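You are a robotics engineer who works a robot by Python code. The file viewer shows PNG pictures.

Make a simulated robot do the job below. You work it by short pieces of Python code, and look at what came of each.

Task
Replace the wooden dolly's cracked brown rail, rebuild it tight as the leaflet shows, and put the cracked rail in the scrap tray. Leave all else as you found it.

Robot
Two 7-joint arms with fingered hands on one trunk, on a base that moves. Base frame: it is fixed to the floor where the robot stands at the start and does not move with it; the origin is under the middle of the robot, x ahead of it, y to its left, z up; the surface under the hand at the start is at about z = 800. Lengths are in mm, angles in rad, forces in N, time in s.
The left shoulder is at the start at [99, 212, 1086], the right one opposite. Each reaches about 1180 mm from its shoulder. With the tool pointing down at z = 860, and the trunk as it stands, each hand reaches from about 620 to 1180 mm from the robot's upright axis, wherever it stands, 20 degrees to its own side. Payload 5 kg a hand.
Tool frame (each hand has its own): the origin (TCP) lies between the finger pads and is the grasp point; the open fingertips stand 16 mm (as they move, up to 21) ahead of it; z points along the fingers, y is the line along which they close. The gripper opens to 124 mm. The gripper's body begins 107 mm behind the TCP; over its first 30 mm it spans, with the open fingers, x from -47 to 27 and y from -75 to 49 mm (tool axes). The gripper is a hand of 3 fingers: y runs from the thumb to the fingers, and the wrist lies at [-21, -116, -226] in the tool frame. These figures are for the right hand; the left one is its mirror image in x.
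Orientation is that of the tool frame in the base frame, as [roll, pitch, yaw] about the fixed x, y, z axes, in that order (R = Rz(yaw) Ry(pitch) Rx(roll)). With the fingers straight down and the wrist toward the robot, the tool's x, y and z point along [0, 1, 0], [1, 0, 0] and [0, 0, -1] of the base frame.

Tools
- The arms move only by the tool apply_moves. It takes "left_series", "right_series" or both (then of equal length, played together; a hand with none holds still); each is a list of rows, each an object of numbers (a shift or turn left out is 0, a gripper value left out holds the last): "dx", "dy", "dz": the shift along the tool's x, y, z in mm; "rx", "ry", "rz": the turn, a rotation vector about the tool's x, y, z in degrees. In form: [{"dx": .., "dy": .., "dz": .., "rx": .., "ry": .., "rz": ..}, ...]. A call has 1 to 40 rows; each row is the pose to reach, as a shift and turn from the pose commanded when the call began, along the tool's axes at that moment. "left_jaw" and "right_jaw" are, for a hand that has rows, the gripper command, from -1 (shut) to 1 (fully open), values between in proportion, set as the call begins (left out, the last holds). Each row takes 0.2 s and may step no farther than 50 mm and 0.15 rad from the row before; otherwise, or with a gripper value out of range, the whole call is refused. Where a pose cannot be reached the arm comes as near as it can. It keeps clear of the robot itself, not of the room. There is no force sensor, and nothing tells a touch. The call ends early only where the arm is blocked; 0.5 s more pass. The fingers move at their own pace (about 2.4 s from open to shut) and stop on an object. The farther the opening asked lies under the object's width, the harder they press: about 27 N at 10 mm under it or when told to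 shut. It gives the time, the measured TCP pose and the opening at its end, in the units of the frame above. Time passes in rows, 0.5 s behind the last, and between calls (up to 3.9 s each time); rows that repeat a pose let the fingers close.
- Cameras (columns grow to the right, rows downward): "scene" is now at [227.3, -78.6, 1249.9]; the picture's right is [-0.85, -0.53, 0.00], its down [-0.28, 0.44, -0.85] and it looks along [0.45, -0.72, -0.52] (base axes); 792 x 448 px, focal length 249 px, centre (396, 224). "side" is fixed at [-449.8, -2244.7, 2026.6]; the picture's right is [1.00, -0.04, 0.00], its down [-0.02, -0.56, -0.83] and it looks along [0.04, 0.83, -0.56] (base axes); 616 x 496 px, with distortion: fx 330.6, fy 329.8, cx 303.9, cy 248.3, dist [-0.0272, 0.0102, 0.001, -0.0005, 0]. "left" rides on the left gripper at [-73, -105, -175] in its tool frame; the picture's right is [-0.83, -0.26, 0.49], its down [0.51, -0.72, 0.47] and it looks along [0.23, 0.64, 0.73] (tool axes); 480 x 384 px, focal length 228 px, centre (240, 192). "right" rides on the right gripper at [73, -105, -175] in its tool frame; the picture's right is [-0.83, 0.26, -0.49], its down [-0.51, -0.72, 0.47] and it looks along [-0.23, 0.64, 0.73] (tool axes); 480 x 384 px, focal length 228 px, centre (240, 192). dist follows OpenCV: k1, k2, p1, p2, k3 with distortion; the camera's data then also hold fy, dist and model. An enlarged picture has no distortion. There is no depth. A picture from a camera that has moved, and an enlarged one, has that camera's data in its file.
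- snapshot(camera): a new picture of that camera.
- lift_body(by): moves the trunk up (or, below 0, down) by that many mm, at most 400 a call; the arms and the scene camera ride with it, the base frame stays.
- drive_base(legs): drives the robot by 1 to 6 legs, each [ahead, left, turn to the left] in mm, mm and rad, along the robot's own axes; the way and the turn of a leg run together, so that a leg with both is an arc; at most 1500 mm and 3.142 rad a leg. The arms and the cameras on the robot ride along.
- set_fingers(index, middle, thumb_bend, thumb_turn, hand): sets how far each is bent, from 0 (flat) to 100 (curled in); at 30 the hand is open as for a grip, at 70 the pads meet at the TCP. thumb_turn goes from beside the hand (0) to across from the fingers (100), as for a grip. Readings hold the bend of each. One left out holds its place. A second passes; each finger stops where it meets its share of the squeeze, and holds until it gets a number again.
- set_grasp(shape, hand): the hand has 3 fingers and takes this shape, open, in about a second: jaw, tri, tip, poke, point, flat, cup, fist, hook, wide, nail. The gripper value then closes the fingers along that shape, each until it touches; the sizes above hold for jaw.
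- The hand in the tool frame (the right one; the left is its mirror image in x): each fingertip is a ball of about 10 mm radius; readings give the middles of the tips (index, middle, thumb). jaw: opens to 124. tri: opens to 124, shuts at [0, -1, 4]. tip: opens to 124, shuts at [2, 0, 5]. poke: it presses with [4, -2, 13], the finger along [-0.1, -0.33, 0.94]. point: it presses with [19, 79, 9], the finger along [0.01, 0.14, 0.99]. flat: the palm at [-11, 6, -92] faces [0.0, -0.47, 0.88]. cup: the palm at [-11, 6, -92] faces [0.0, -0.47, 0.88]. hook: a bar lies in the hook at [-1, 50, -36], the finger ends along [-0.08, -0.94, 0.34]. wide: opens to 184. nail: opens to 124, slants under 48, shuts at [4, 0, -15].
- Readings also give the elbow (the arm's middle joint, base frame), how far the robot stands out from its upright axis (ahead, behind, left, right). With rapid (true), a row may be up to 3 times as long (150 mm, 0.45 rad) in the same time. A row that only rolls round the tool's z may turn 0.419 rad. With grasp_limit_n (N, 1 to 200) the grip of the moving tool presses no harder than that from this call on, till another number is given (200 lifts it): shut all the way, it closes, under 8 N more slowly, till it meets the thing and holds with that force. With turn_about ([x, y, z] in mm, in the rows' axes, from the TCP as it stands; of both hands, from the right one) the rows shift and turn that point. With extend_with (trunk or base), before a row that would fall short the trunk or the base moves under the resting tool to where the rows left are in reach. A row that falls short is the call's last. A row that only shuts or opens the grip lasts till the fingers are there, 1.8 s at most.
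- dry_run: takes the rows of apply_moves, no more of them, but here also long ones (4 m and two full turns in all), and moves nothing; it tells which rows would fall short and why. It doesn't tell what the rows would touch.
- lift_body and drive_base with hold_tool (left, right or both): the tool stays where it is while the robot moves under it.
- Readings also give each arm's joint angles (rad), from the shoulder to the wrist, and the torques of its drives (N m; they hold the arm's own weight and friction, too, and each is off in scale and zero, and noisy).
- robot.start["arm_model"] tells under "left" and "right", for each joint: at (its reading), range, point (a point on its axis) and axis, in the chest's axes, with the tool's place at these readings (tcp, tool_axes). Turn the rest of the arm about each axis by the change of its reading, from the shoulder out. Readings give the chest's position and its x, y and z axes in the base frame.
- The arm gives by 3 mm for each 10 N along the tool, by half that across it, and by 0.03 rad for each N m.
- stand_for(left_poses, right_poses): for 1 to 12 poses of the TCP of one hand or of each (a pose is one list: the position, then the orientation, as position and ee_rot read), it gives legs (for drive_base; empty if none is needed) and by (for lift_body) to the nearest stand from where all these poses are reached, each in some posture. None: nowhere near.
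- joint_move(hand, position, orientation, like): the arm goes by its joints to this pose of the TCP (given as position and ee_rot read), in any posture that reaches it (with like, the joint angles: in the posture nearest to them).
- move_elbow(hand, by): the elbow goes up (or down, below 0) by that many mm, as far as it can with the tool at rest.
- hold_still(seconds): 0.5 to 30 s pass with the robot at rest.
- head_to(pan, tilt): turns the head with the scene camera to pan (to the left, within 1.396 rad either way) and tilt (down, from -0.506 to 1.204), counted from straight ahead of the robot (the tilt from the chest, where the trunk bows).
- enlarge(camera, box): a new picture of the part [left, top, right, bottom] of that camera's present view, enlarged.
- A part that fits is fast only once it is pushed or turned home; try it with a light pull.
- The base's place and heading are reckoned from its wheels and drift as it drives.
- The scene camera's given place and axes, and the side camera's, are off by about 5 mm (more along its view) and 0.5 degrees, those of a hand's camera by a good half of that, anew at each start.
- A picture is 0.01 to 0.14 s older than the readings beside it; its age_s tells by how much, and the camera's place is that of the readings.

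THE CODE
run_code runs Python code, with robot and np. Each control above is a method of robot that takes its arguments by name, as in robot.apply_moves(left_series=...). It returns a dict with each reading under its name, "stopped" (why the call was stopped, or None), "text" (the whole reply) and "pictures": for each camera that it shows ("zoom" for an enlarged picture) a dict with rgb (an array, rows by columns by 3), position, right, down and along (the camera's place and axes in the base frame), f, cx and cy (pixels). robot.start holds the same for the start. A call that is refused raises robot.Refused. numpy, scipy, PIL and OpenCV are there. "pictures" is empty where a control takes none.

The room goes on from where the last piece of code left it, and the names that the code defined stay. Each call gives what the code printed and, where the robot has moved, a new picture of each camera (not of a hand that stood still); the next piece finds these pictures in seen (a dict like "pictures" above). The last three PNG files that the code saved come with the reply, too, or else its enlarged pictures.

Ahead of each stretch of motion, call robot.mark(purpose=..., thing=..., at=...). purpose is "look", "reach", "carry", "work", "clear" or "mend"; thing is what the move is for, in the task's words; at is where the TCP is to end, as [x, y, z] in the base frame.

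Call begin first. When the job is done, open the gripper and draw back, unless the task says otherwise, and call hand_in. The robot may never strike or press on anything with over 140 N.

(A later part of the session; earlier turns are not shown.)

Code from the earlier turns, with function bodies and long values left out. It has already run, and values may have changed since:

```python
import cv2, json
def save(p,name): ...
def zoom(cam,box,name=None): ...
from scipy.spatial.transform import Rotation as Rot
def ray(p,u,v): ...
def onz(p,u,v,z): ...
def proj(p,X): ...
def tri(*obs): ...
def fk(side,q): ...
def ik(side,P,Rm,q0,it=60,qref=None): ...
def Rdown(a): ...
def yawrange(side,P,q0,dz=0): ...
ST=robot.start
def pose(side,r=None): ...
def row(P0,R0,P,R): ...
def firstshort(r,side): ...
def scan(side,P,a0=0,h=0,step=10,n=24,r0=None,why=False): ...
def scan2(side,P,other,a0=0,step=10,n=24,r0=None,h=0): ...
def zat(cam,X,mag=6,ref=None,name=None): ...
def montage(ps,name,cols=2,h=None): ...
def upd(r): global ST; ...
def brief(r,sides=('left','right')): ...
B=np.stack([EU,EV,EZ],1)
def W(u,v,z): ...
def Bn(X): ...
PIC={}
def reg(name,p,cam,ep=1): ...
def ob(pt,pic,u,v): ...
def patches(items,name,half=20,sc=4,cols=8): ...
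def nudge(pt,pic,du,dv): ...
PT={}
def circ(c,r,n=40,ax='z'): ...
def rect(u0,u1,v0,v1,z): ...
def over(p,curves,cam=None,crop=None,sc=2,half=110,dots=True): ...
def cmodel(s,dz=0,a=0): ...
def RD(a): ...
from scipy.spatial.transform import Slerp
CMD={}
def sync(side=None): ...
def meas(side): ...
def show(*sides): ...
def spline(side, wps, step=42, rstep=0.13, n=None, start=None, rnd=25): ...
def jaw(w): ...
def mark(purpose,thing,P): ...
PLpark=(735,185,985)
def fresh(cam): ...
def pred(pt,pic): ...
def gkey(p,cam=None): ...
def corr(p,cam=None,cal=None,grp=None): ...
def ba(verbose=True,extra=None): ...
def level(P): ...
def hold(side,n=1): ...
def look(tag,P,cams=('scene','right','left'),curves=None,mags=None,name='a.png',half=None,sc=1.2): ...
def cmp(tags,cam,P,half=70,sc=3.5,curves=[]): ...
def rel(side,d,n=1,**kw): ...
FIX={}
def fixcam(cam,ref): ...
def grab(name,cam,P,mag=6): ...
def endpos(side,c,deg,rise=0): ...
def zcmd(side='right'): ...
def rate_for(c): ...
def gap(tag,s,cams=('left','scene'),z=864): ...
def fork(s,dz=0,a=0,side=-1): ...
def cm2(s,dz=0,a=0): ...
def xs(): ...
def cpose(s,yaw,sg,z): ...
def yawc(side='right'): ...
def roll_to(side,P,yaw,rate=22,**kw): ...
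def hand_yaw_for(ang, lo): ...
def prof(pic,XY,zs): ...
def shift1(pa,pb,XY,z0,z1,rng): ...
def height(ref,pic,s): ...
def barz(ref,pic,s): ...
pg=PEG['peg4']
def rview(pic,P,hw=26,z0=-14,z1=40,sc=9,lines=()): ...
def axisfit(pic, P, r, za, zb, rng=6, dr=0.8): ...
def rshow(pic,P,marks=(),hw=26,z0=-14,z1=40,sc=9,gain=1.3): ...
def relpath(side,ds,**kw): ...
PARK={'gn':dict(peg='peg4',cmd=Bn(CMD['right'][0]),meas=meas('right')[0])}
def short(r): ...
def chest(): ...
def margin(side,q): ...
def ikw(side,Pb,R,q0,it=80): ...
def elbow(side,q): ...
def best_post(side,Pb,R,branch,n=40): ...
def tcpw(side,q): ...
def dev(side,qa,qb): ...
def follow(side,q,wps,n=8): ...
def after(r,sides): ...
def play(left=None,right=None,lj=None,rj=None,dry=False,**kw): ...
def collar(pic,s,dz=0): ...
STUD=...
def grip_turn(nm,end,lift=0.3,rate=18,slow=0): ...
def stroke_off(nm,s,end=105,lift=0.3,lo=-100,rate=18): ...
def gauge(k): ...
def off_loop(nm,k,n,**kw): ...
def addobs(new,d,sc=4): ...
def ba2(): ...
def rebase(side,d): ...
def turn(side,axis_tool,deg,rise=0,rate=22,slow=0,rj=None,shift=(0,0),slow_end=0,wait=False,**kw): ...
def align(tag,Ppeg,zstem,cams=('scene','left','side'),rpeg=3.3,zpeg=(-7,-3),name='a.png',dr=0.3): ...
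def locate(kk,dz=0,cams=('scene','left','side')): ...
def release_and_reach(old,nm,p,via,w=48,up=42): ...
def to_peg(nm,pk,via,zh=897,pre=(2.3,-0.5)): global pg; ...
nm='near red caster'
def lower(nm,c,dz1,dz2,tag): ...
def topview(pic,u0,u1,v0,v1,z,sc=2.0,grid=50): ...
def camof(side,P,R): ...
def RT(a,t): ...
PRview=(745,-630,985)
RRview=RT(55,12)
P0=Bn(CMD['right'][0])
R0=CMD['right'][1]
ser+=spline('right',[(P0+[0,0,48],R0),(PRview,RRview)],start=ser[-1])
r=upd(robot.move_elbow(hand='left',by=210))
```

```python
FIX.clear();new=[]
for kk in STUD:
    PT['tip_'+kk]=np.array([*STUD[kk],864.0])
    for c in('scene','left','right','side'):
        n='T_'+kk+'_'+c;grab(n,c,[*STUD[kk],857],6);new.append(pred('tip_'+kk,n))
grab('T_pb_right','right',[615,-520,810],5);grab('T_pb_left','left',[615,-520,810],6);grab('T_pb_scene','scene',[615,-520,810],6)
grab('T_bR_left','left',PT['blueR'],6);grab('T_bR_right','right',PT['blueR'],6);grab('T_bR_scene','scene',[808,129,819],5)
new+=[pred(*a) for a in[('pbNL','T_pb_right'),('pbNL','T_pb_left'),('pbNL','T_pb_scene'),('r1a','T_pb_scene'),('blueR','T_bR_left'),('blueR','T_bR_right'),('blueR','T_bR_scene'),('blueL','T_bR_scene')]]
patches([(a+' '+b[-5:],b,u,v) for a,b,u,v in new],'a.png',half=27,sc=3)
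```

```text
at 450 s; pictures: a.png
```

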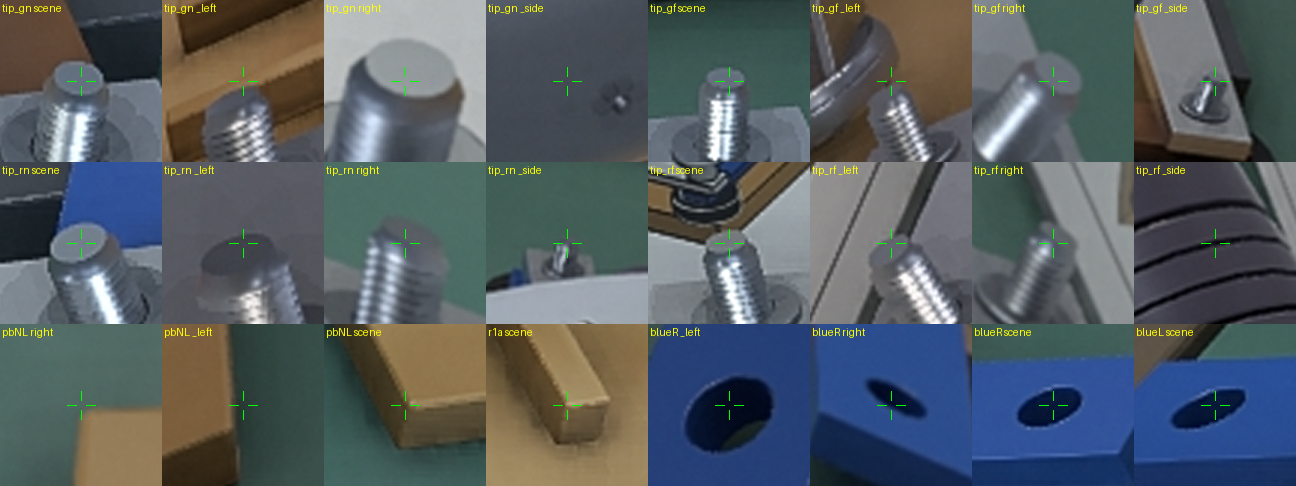

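```python
D_=[(78,76),(72,99),(86,65),None,(77,78),(76,97),(86,71),(81,81),(80,77),(75,94),(86,72),(78,82),(79,77),(79,89),(86,71),None,(81,86),(73,103),(83,80),(83,81),(81,91),(87,73),(78,83),(75,85)]
addobs(new,[None if x is None else (x[0]-1,x[1]-1) for x in D_],3)
_lv=level
def level(P):
    ks=['tip_'+k_ for k_ in STUD];z=np.mean([P[k_][2] for k_ in ks]);n=np.linalg.norm
    return np.r_[_lv(P),[(P[k_][2]-z)/0.2 for k_ in ks],(n(P['tip_gn']-P['tip_gf'])-220)/.2,(n(P['tip_rn']-P['tip_rf'])-220)/.2,(n(P['tip_gn']-P['tip_rn'])-320)/.2,(n(P['tip_gf']-P['tip_rf'])-320)/.2,(n(P['tip_gf']-P['tip_rn'])-n(P['tip_gn']-P['tip_rf']))/.2]
ba2()
for k_ in PT:
    if k_[:3] in('tip','peg','blu'): print(k_,PT[k_])
```

```text
scene [ 2.1  1.1  1.  -0.  -2.5  4.8]
left [ 1.  -2.5  3.4  0.4 -0.9 -0.6]
right [-0.4  1.1  0.5 -2.5 -2.7  1.6]
side [-0.1 -0.3 -5.  -0.7 -3.5  3.1]
ep [-2.4 -2.4  0.8]
rms mm 0.40018098910478594
worst [('pbFR', 'r2_peg', [-1.4, 0.5]), ('crackR', '0sc_gn', [-0.3, -1.3]), ('tip_rn', 'T_rn_side', [1.1, -0.4]), ('pbFL', 'sB', [-0.2, 1.2]), ('pbFR', '0sc_gf', [1.2, -0.0]), ('pbNL', 'sB', [-0.9, 0.7])]
peg1 [ 834.1 -563.9  817.2]
peg2 [ 933.8 -563.8  817.2]
peg3 [ 833.7 -698.7  817.1]
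peg4 [ 933.5 -698.2  817.2]
blueR [797.2  18.9 818.7]
blueL [820.2 238.1 818.6]
tip_gn [ 653.2 -450.1  863.8]
tip_gf [ 873.2 -451.5  863.7]
tip_rn [ 655.2 -130.1  863.7]
tip_rf [ 875.2 -131.5  863.9]
at 450 s; pictures: none, as the robot has not moved
```

```python
STUD={k_:PT['tip_'+k_][:2].copy() for k_ in STUD};SC={k_:v.copy() for k_,v in STUD.items()}
rebase('left',(-1,0,1.3))
YD=-0.36;ZB=849.7
def barmid(a,b): return (STUD[a]+STUD[b])/2
m=barmid('gn','rn');pN=(np.array([m[0],m[1]-2,ZB]),RD(YD));nm='near metal bar'
mark('reach',nm,pN[0])
r=play(left=spline('left',[(pN[0]+[15,110,95],RT(-8,2)),(pN[0]+[0,8,35],RD(YD)),pN]),lj=jaw(48));show('left')
print(r['left_joint angles'],Bn(r['left_elbow']),r['left_fingertips'])
def tips(side):
    P,R=pose(side);return np.array([Bn(P+R@np.array(t)) for t in ST[side+'_fingertips']])
print(tips('left'))
look('nb',[*m,850],cams=('scene','left','right'),mags={'left':3,'right':6},curves=[circ(t,10,ax='v') for t in tips('left')]+[rect(m[0]-12,m[0]+12,m[1]-60,m[1]+60,849.6)])
```

```text
left t=453.7 P=[ 654.4 -292.4  845.6] yaw=-0.3 err=[ 0.2 -0.2 -4.1] rerr(mrad)=[-2.  -0.6  1.5] w=48.9 stop=None
[1.981, 0.571, -1.374, 2.227, 0.813, -1.745, 1.517] [ 532.7  168.6 1000.1] [[-7.3, 33.5, 5.3], [14.8, 33.6, 4.4], [-0.1, -34.9, 2.8]]
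[[ 687.9 -299.8  840.3]
 [ 688.1 -277.7  841.2]
 [ 619.5 -292.3  842.8]]
at 454 s; pictures: scene, left, side, a.png
```

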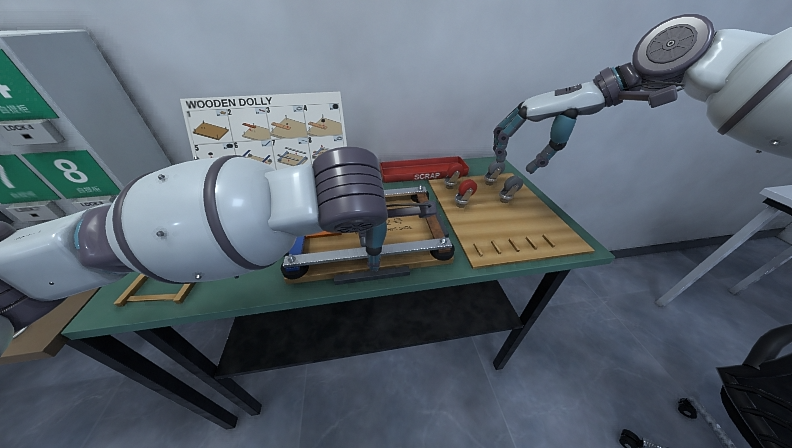

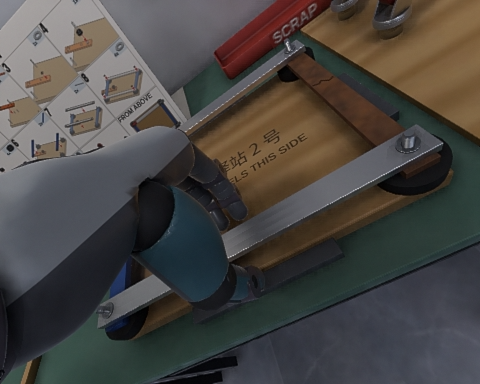

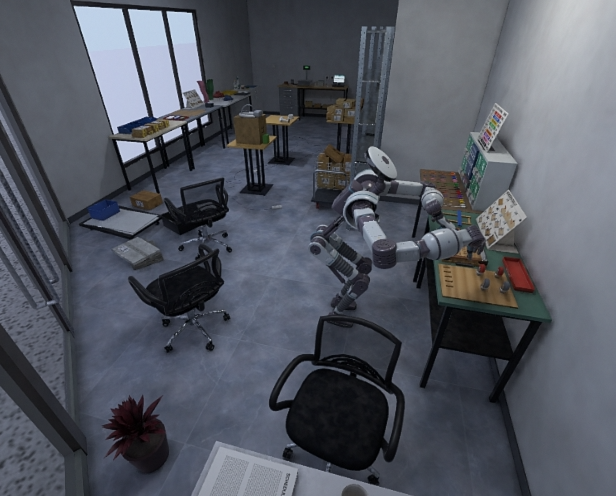

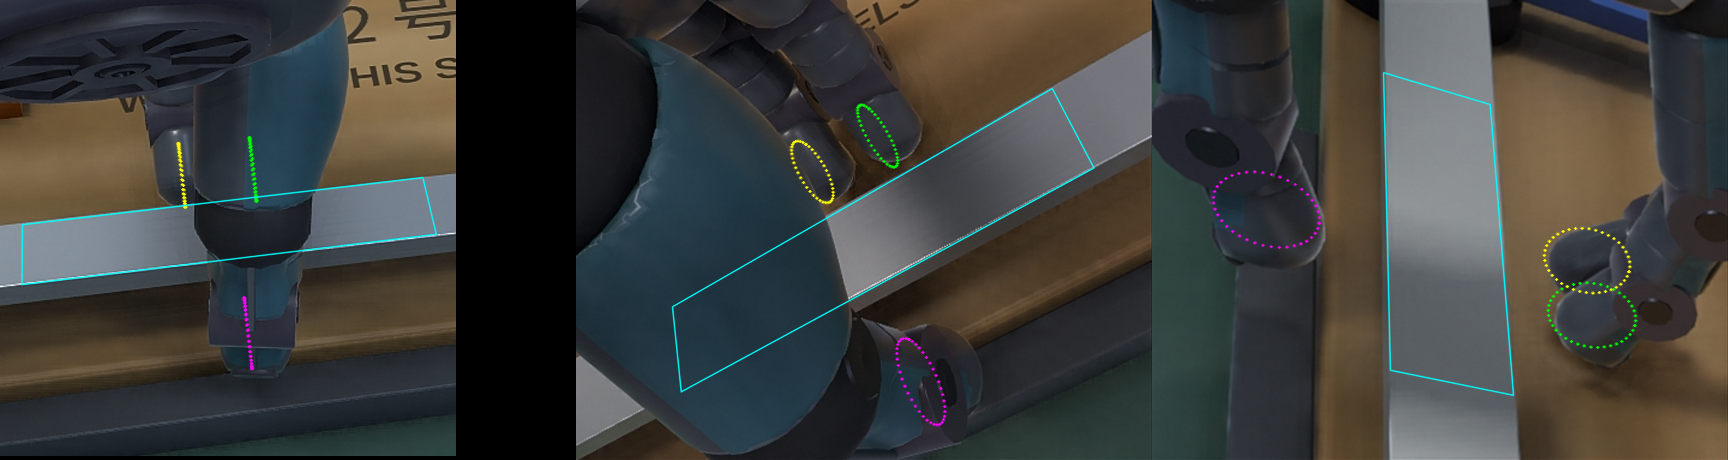

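```python
rebase('left',(0.5,0,-2.6))
mark('reach',nm,pN[0])
r=play(left=[(W(*(pN[0]+[0,0,0.6])),pN[1])],lj=jaw(36));show('left')
if abs(meas('left')[0][2]-ZB)<1.6:
    r=play(left=hold('left'),lj=-1);show('left');print(tips('left'),r['left_fingertips'])
def ends(tag,a,b,dz=0,cams=('left','scene','right'),half=100,sc=2.2,curves=None):
    T=[]
    for kk in(a,b):
        for c in cams:
            n=f'{tag}_{kk}_{c}';grab(n,c,[*STUD[kk],853+dz],5 if c=='left' else 6)
            T.append(over(n,(curves or {}).get(kk,[]),crop=[*STUD[kk],853+dz],half=half*(1.8 if c=='left' and kk[0]=='g' else 1),sc=sc/(1.8 if c=='left' and kk[0]=='g' else 1)))
    montage(T,'a.png',len(cams))
ends('nb0','rn','gn')
```

```text
left t=454.3 P=[ 654.2 -292.4  848.9] yaw=-0.3 err=[ 0.  -0.3 -1.4] rerr(mrad)=[-4.  -0.6  1.5] w=41.7 stop=None
left t=455.6 P=[ 654.4 -292.4  848.6] yaw=-0.3 err=[ 0.2 -0.2 -1.7] rerr(mrad)=[-4.  -0.6  1.5] w=23.2 stop=None
[[ 673.8 -300.3  842.9]
 [ 675.7 -277.6  844.3]
 [ 632.6 -292.   844.9]] [[-7.8, 19.4, 5.7], [14.9, 21.2, 4.3], [0.3, -21.8, 3.7]]
at 456 s; pictures: scene, left, side, a.png
```

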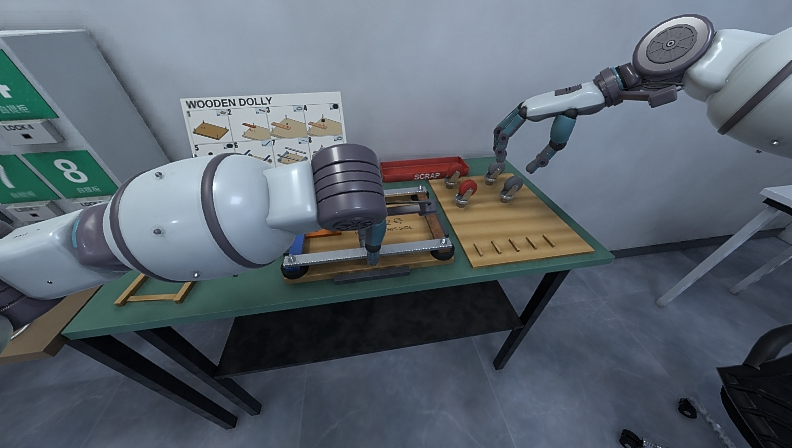

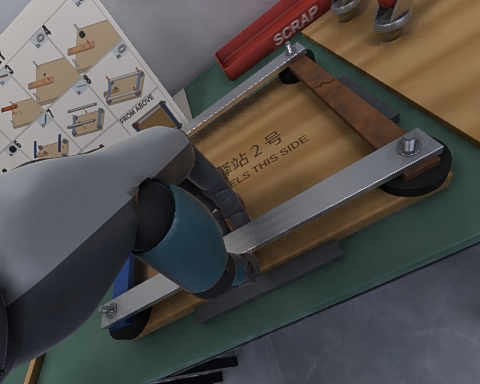

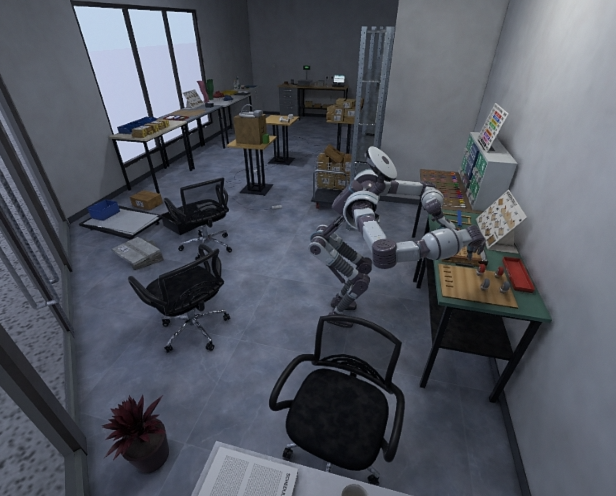

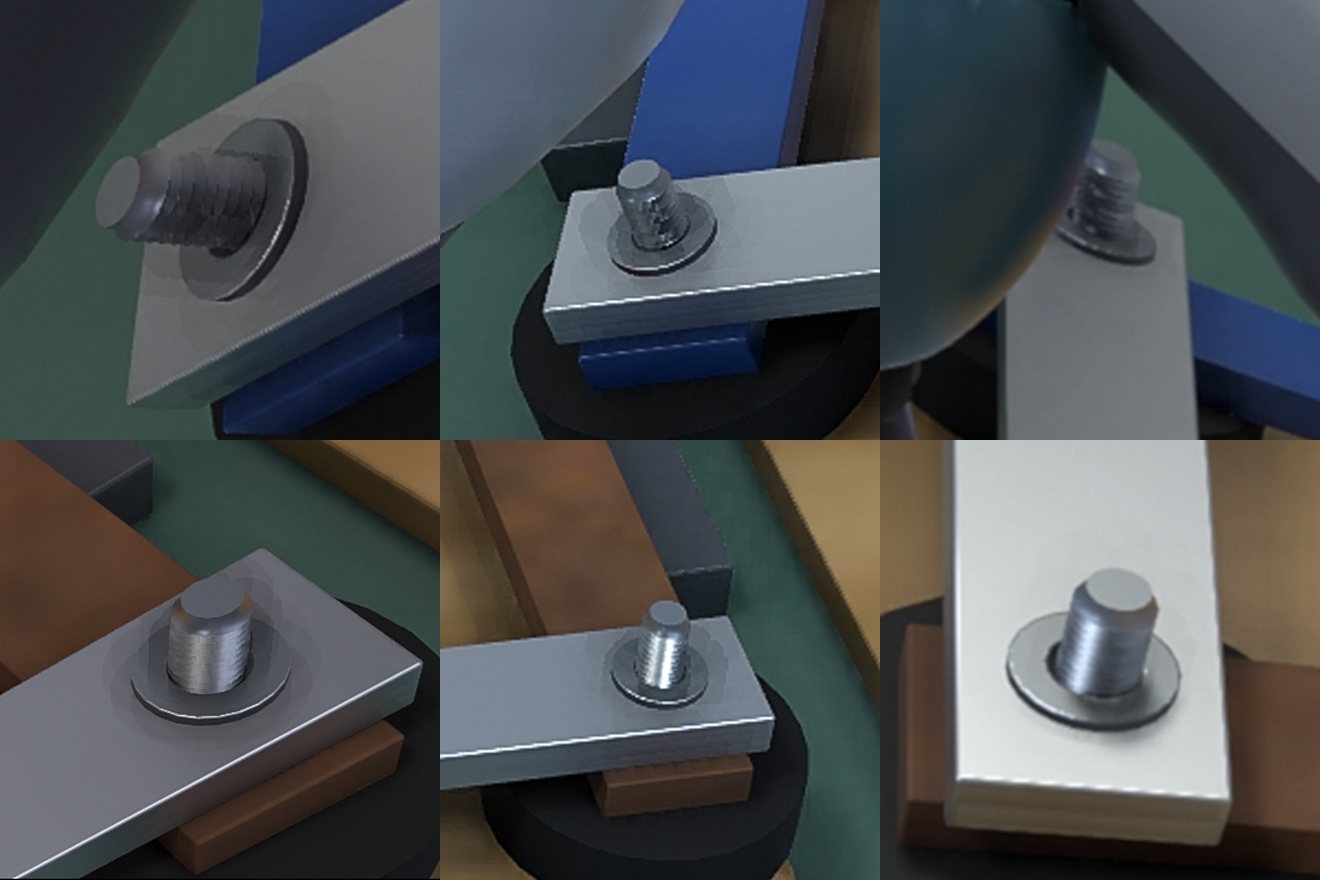

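```python
BAR={'N':dict(grip=Bn(CMD['left'][0]))}
mark('carry',nm,Bn(CMD['left'][0])+[0,0,30])
r=relpath('left',[(0,0,z) for z in(1.5,4,7.5,11.5,16,20.5,25,28.5,30)]);show('left');print(r['left_fingertips'])
ends('nb1','rn','gn',dz=18)
```

```text
left t=457.6 P=[ 653.7 -292.5  880.8] yaw=-0.3 err=[-0.5 -0.4  0.5] rerr(mrad)=[-4.  -0.6  1.5] w=20.1 stop=None
[[-8.2, 20.9, 4.3], [16.2, 19.9, 4.5], [-0.1, -18.9, 3.6]]
at 458 s; pictures: scene, left, side, a.png
```

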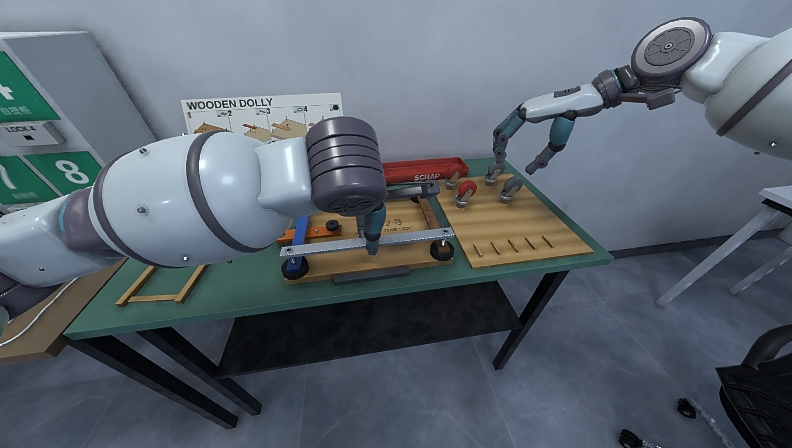

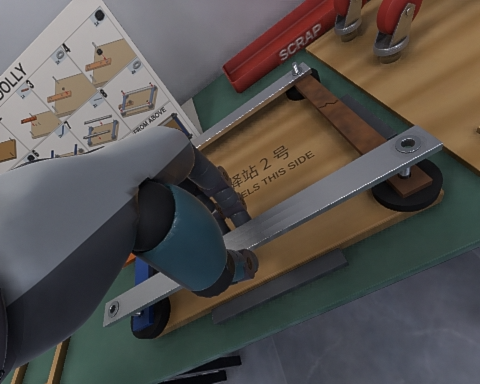

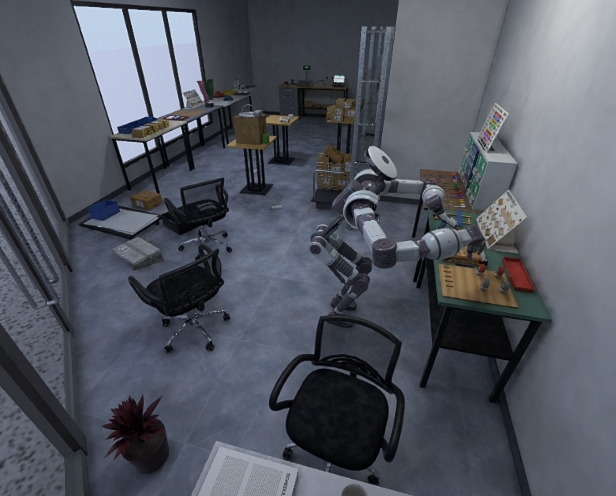

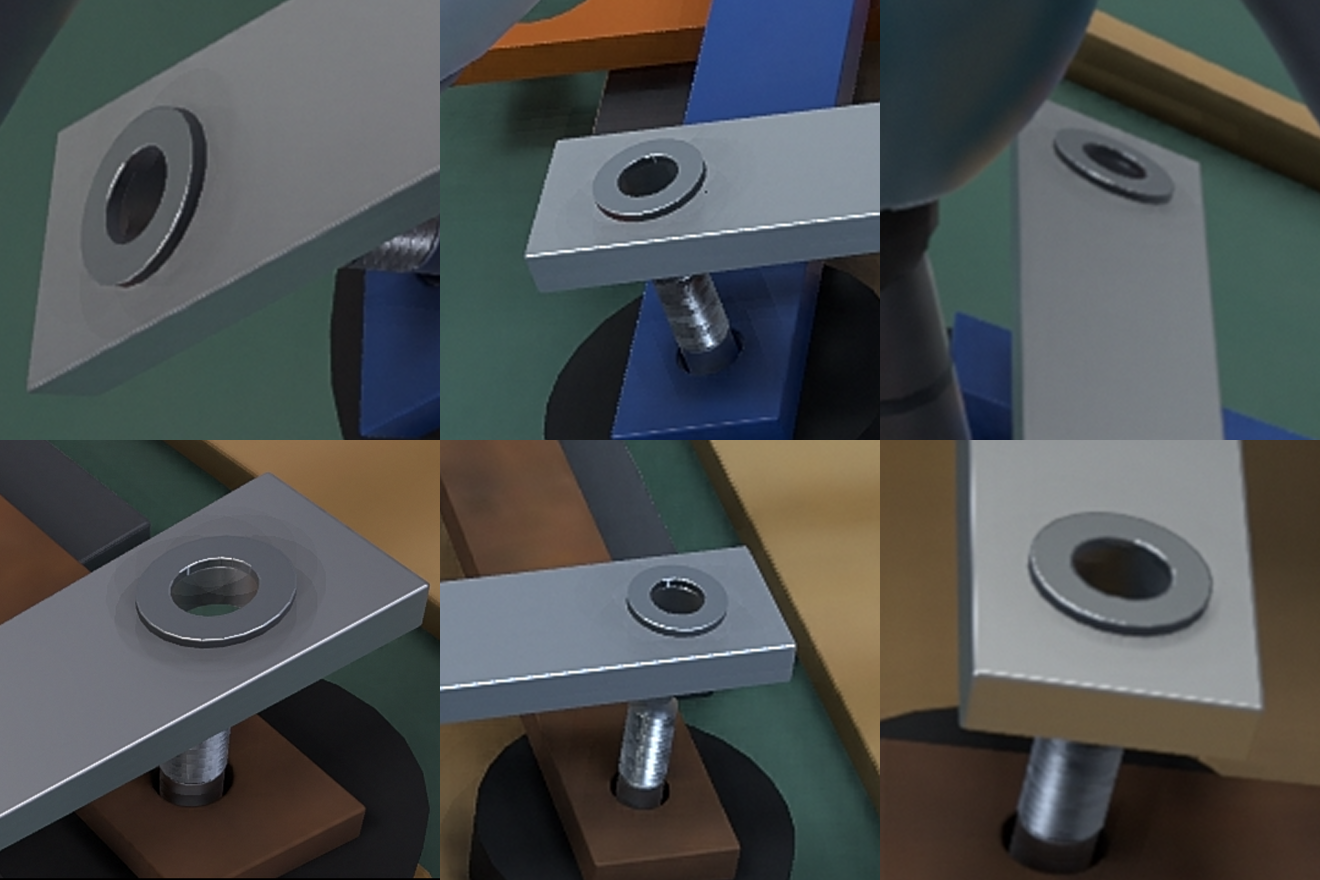

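```python
from scipy.interpolate import PchipInterpolator
def gentle(side,wps,n,start=None):
    # smooth curve through the waypoints, with a soft start and stop
    P0,R0=start or CMD[side];Ps=np.array([P0]+[W(*p) for p,_ in wps]);Rs=[R0]+[r_ for _,r_ in wps]
    s_=np.r_[0,np.cumsum(np.linalg.norm(np.diff(Ps,axis=0),axis=1)+1e-3)];f=PchipInterpolator(s_,Ps@B);sl=Slerp(s_,Rot.from_matrix(np.array(Rs)))
    t=np.arange(1,n+1)/n;t=(1-np.cos(np.pi*t))/2*s_[-1];t=np.minimum(t,s_[-1])
    return [(B@f(x),sl([x])[0].as_matrix()) for x in t]
RACK={'N':np.array([681.,139.,817.7]),'F':np.array([743.,134.,817.7])}
P0=Bn(CMD['left'][0]);T_=RACK['N']
ser=gentle('left',[(P0+[2,45,10],RD(YD)),((675,70,885),RD(YD)),(T_+[0,-6,35],RD(YD)),(T_+[0,0,7],RD(YD))],22)
print(max(np.linalg.norm(a[0]-b[0]) for a,b in zip(ser,ser[1:])))
mark('carry',nm,T_)
r=play(left=ser);show('left');print(r['left_joint angles'],Bn(r['left_elbow']))
grab('rk_s','scene',[690,139,818],3);save(PIC['rk_s'],'a.png')
```

```text
33.60927898702964
left t=462.3 P=[680.8 138.5 826.5] yaw=-0.3 err=[-0.2 -0.5  1.8] rerr(mrad)=[-4.   0.6  1.5] w=20.3 stop=None
[1.763, 1.47, -1.192, 2.154, 1.058, -1.063, 0.805] [ 199.3  412.4 1066.8]
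at 462 s; pictures: scene, left, side, a.png
```

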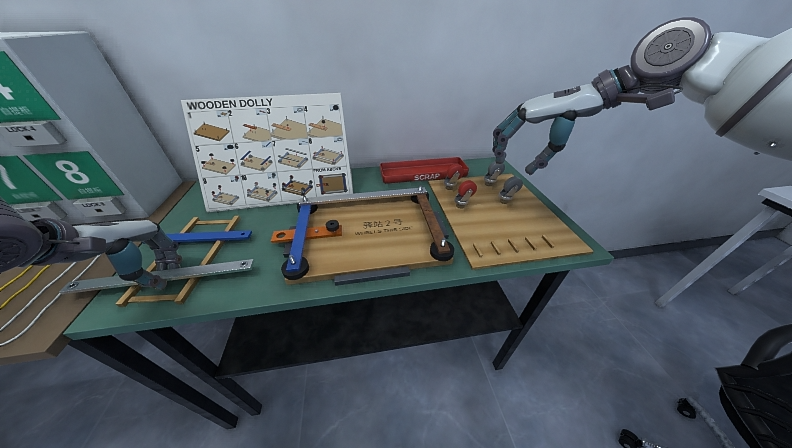

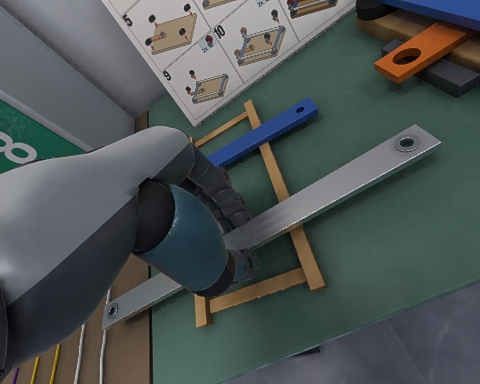

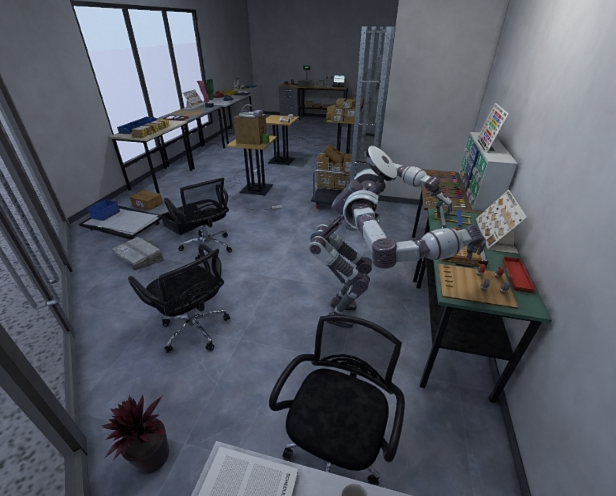

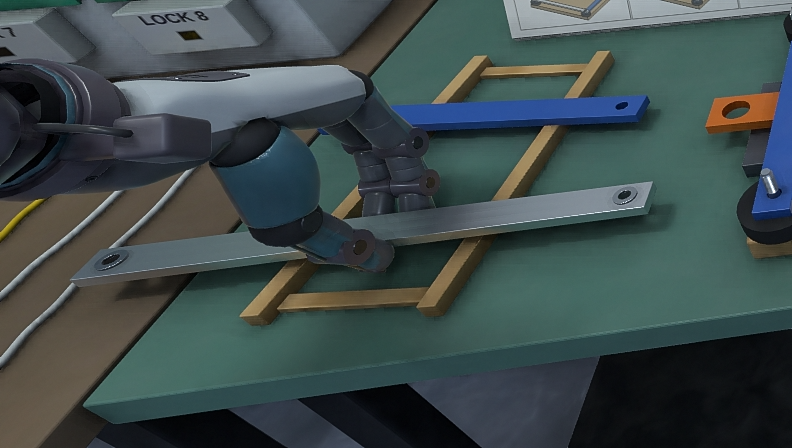

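```python
r=relpath('left',[(0,0,-z) for z in(3,5.5,7.3,8.3)]);show('left')
grab('rk1','scene',[690,130,815],6)
T=[rshow('rk1',[669,85,812],z0=-18,z1=24,hw=30,sc=9),rshow('rk1',[669,195,812],z0=-18,z1=24,hw=30,sc=9)]
montage(T,'a.png',2)
```

```text
left t=463.3 P=[681.5 140.3 817.4] yaw=-0.3 err=[0.5 1.3 1. ] rerr(mrad)=[-4.  -0.6  1.5] w=20.5 stop=None
at 463 s; pictures: scene, left, side, a.png
```

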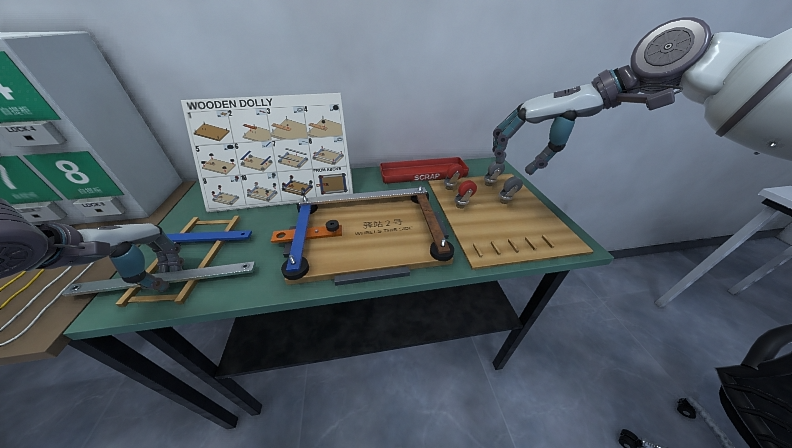

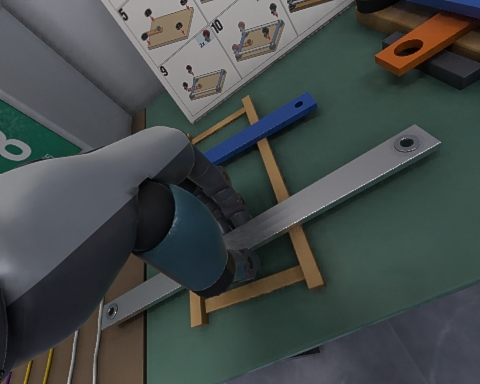

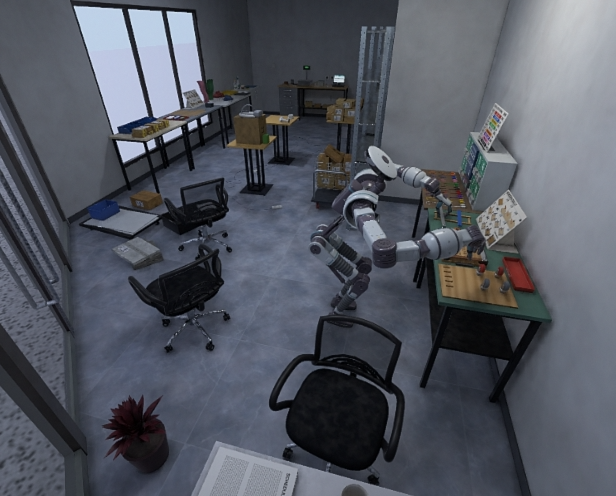

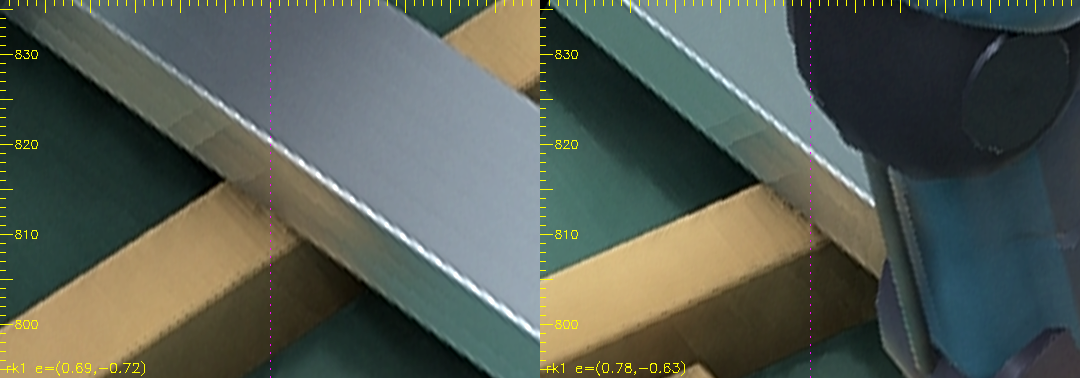

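```python
BAR['N']['rack']=Bn(CMD['left'][0]);BAR['N']['rackmeas']=meas('left')[0]
P0=Bn(CMD['left'][0]);R0=CMD['left'][1]
mark('clear',nm,P0+[0,0,35])
r=play(left=[(W(*(P0+[0,0,-0.8])),R0)]*2)
r=play(left=hold('left')+[(W(*(P0+[0,0,z])),R0) for z in(10,35)],lj=jaw(42))
m=barmid('gf','rf');pF=(np.array([m[0],m[1]-2,ZB+1.2]),RD(YD));nm='far metal bar'
mark('reach',nm,pF[0])
r=play(left=spline('left',[((720,60,895),RD(YD)),(pF[0]+[-25,70,55],RD(YD)),(pF[0]+[0,5,28],RD(YD)),pF]));show('left')
print(r['left_joint angles'],Bn(r['left_elbow']));print(tips('left'))
look('fb',[*m,850],cams=('scene','left','right'),mags={'left':3,'right':6},curves=[circ(t,10,ax='v') for t in tips('left')]+[rect(m[0]-12,m[0]+12,m[1]-60,m[1]+60,849.6)])
grab('rk2','scene',[690,139,818],3);save(PIC['rk2'],'b.png')
```

```text
left t=469.1 P=[ 873.7 -292.8  851.2] yaw=-0.3 err=[-0.5  0.7  0.3] rerr(mrad)=[-2.   0.6  1.5] w=42.9 stop=None
[2.023, 0.461, -1.347, 1.658, 0.831, -1.463, 1.157] [ 556.8  117.6 1014.2]
[[ 904.2 -301.8  847. ]
 [ 904.7 -276.9  847.8]
 [ 841.9 -291.9  847.3]]
at 469 s; pictures: scene, left, side, a.png, b.png
```

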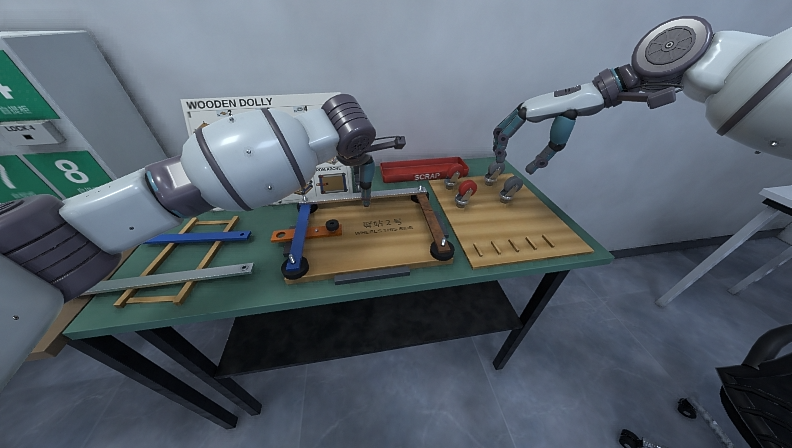

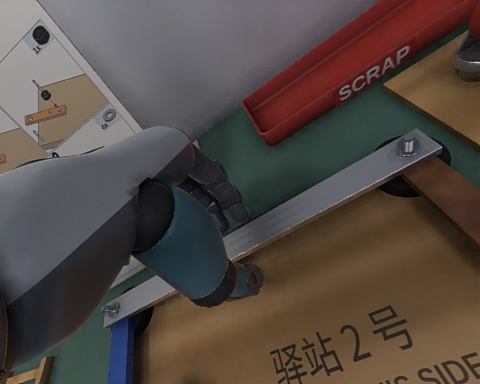

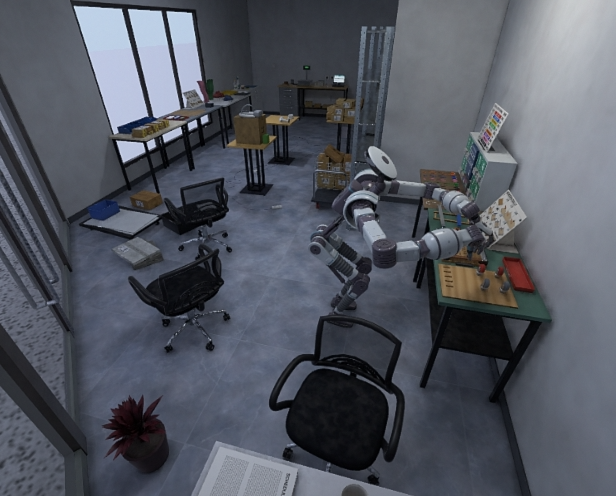

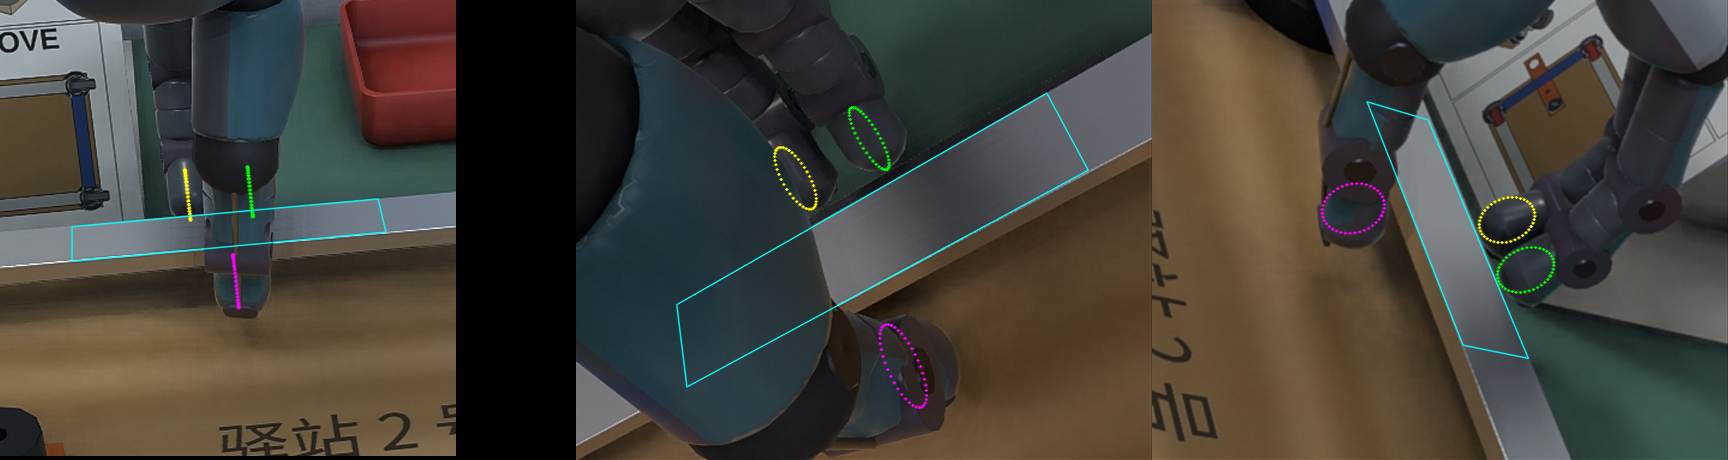

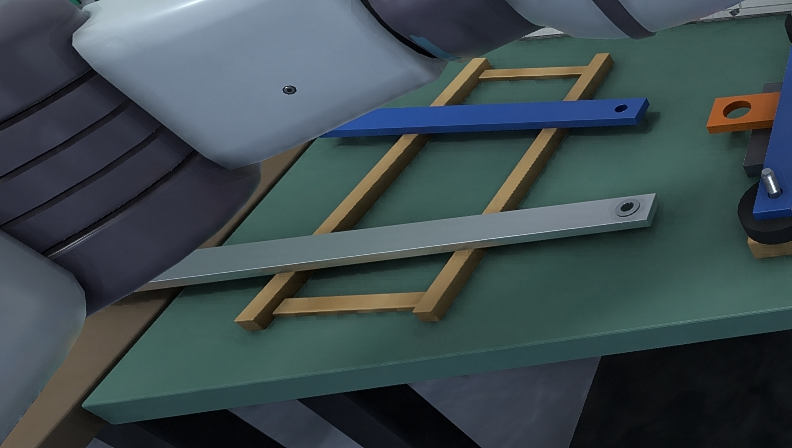

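```python
def squeeze(side,d=(0,0,0),extra=3):
    kw={side[0]+'j':-1}
    P0,R0=CMD[side]
    if np.any(d): play(**{side:[(P0+W(*d),R0)]},**{side[0]+'j':jaw(max(32,ST[side+'_gripper_width']-10))})
    r=play(**{side:hold(side,1+extra)},**kw);show(side);print(r[side+'_fingertips']);return r
r=squeeze('left',(0.3,0,-0.6),2);print(tips('left'))
BAR['F']=dict(grip=Bn(CMD['left'][0]),gripmeas=meas('left')[0])
if 17<r['left_gripper_width']<25:
    mark('carry',nm,Bn(CMD['left'][0])+[0,0,30])
    r=relpath('left',[(0,0,z) for z in(1.5,4,7.5,11.5,16,20.5,25,28.5,30)]);show('left');print(r['left_fingertips'])
    ends('fb1','rf','gf',dz=18)
```

```text
left t=471.6 P=[ 875.1 -293.4  850.6] yaw=-0.2 err=[0.6 0.1 0.3] rerr(mrad)=[-4.  -0.6  2.5] w=18.7 stop=None
[[-7.7, 19.4, 4.7], [15.5, 18.8, 4.5], [0.1, -19.9, 2.4]]
[[ 894.5 -301.2  845.9]
 [ 894.  -278.   846. ]
 [ 855.2 -293.2  848.2]]
left t=473.7 P=[ 875.2 -292.8  879.6] yaw=-0.3 err=[ 0.6  0.7 -0.7] rerr(mrad)=[-4.  -0.6  1.5] w=18.8 stop=None
[[-7.7, 19.4, 4.7], [15.5, 18.8, 4.5], [-1.1, -20.0, 2.6]]
at 474 s; pictures: scene, left, side, a.png
```

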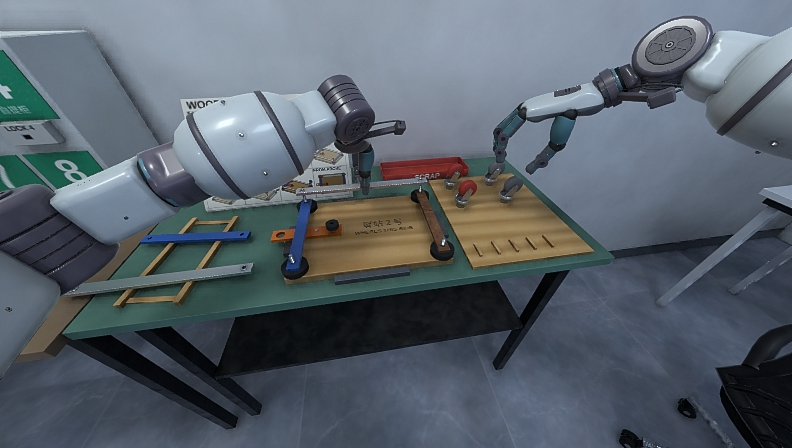

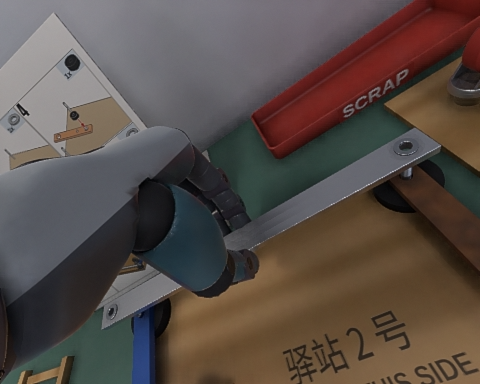

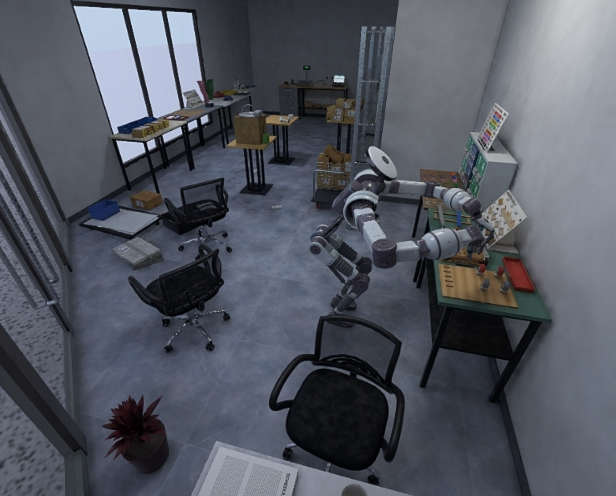

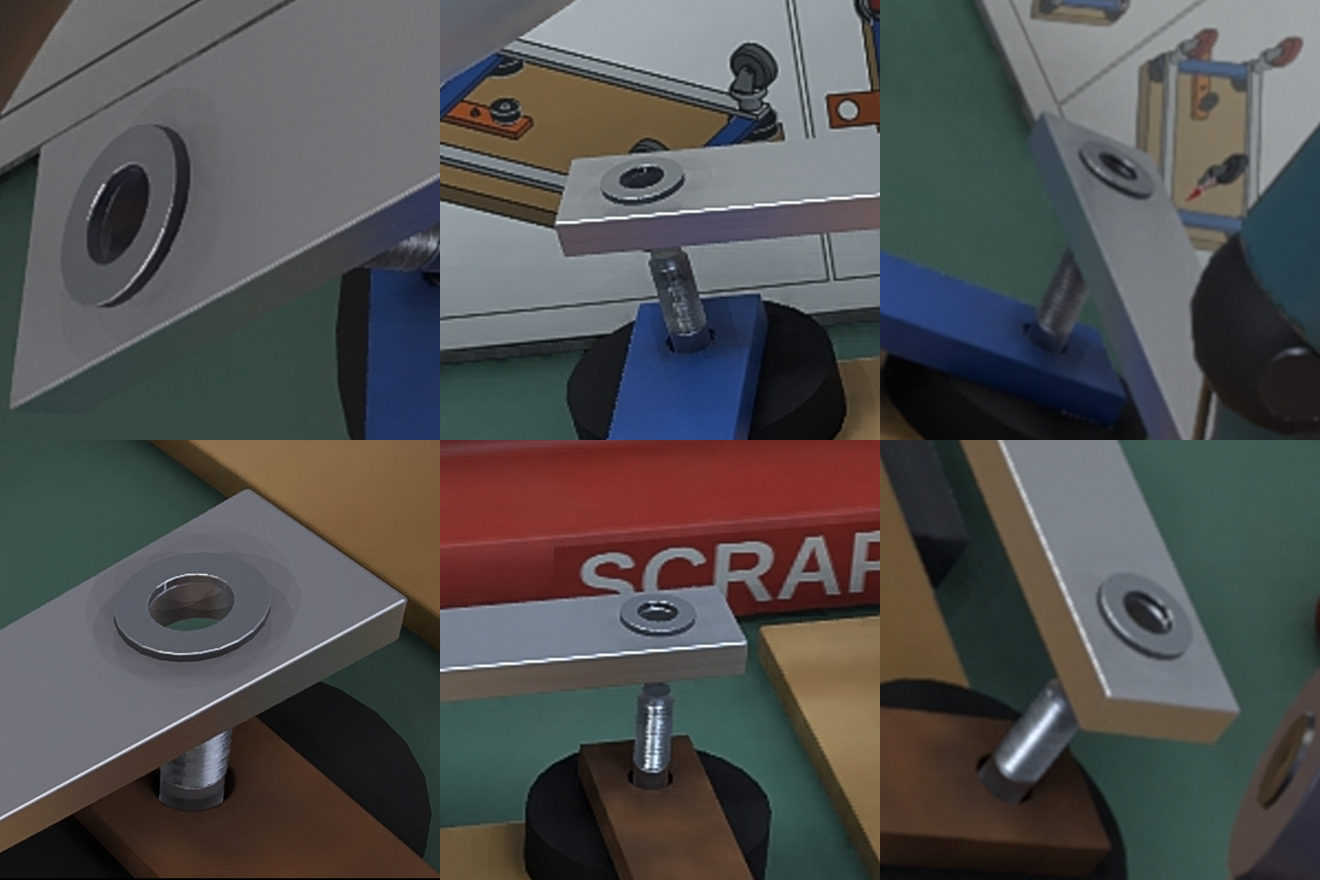

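```python
grab('rack_s2','scene',[745,110,818],3.5)
montage([topview('rack_s2',620,860,-60,280,818.7,sc=3,grid=20)],'a.png',1)
```

```text
at 474 s; pictures: a.png
```

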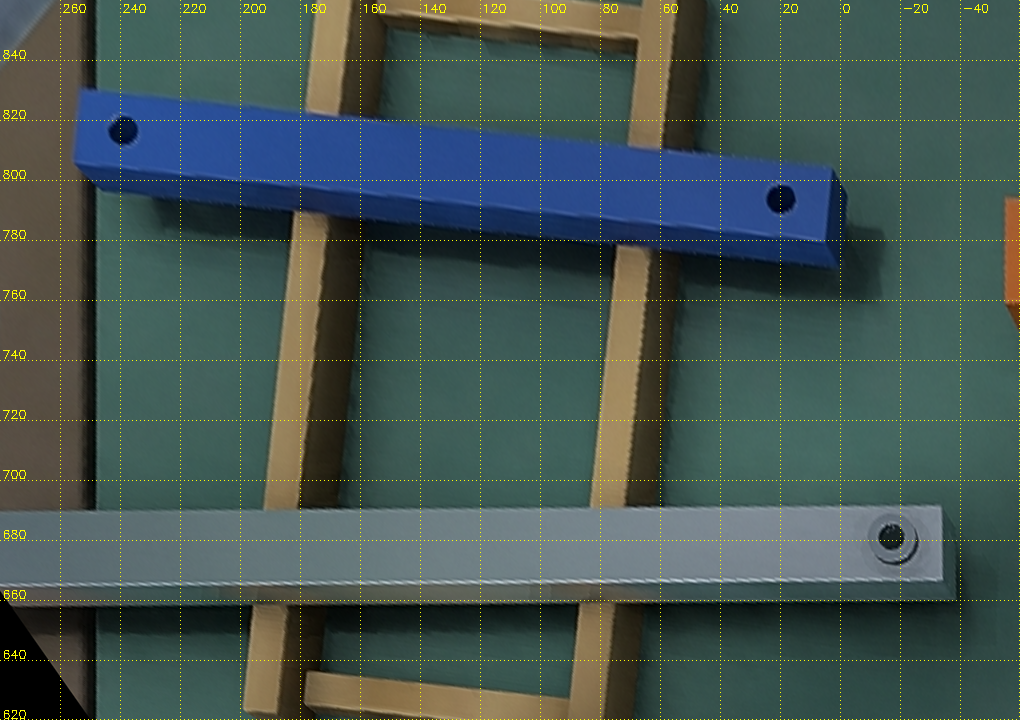

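```python
P0=Bn(CMD['left'][0]);T_=np.array([741.5,134,818.5])
ser=gentle('left',[(P0+[-12,45,10],RD(YD)),((765,70,885),RD(YD)),(T_+[0,-6,35],RD(YD)),(T_+[0,0,7],RD(YD))],22)
mark('carry',nm,T_)
r=play(left=ser);show('left')
dz=meas('left')[0][2]-818.9
r=relpath('left',[(0,0,-dz*f) for f in(.35,.65,.88,1)]);show('left')
grab('rk1','scene',[745,130,815],6)
montage([rshow('rk1',[729.5,80,812],z0=-18,z1=24,hw=30,sc=9),rshow('rk1',[729.5,188,812],z0=-18,z1=24,hw=30,sc=9)],'a.png',2)
```

```text
left t=478.5 P=[741.4 135.2 827.4] yaw=-0.3 err=[-0.1  1.2  1.9] rerr(mrad)=[-4.  -0.6  1.5] w=18.6 stop=None
left t=479.4 P=[741.3 134.7 818.8] yaw=-0.3 err=[-0.2  0.7  1.8] rerr(mrad)=[-4.  -0.6  1.5] w=18.6 stop=None
at 479 s; pictures: scene, left, side, a.png
```

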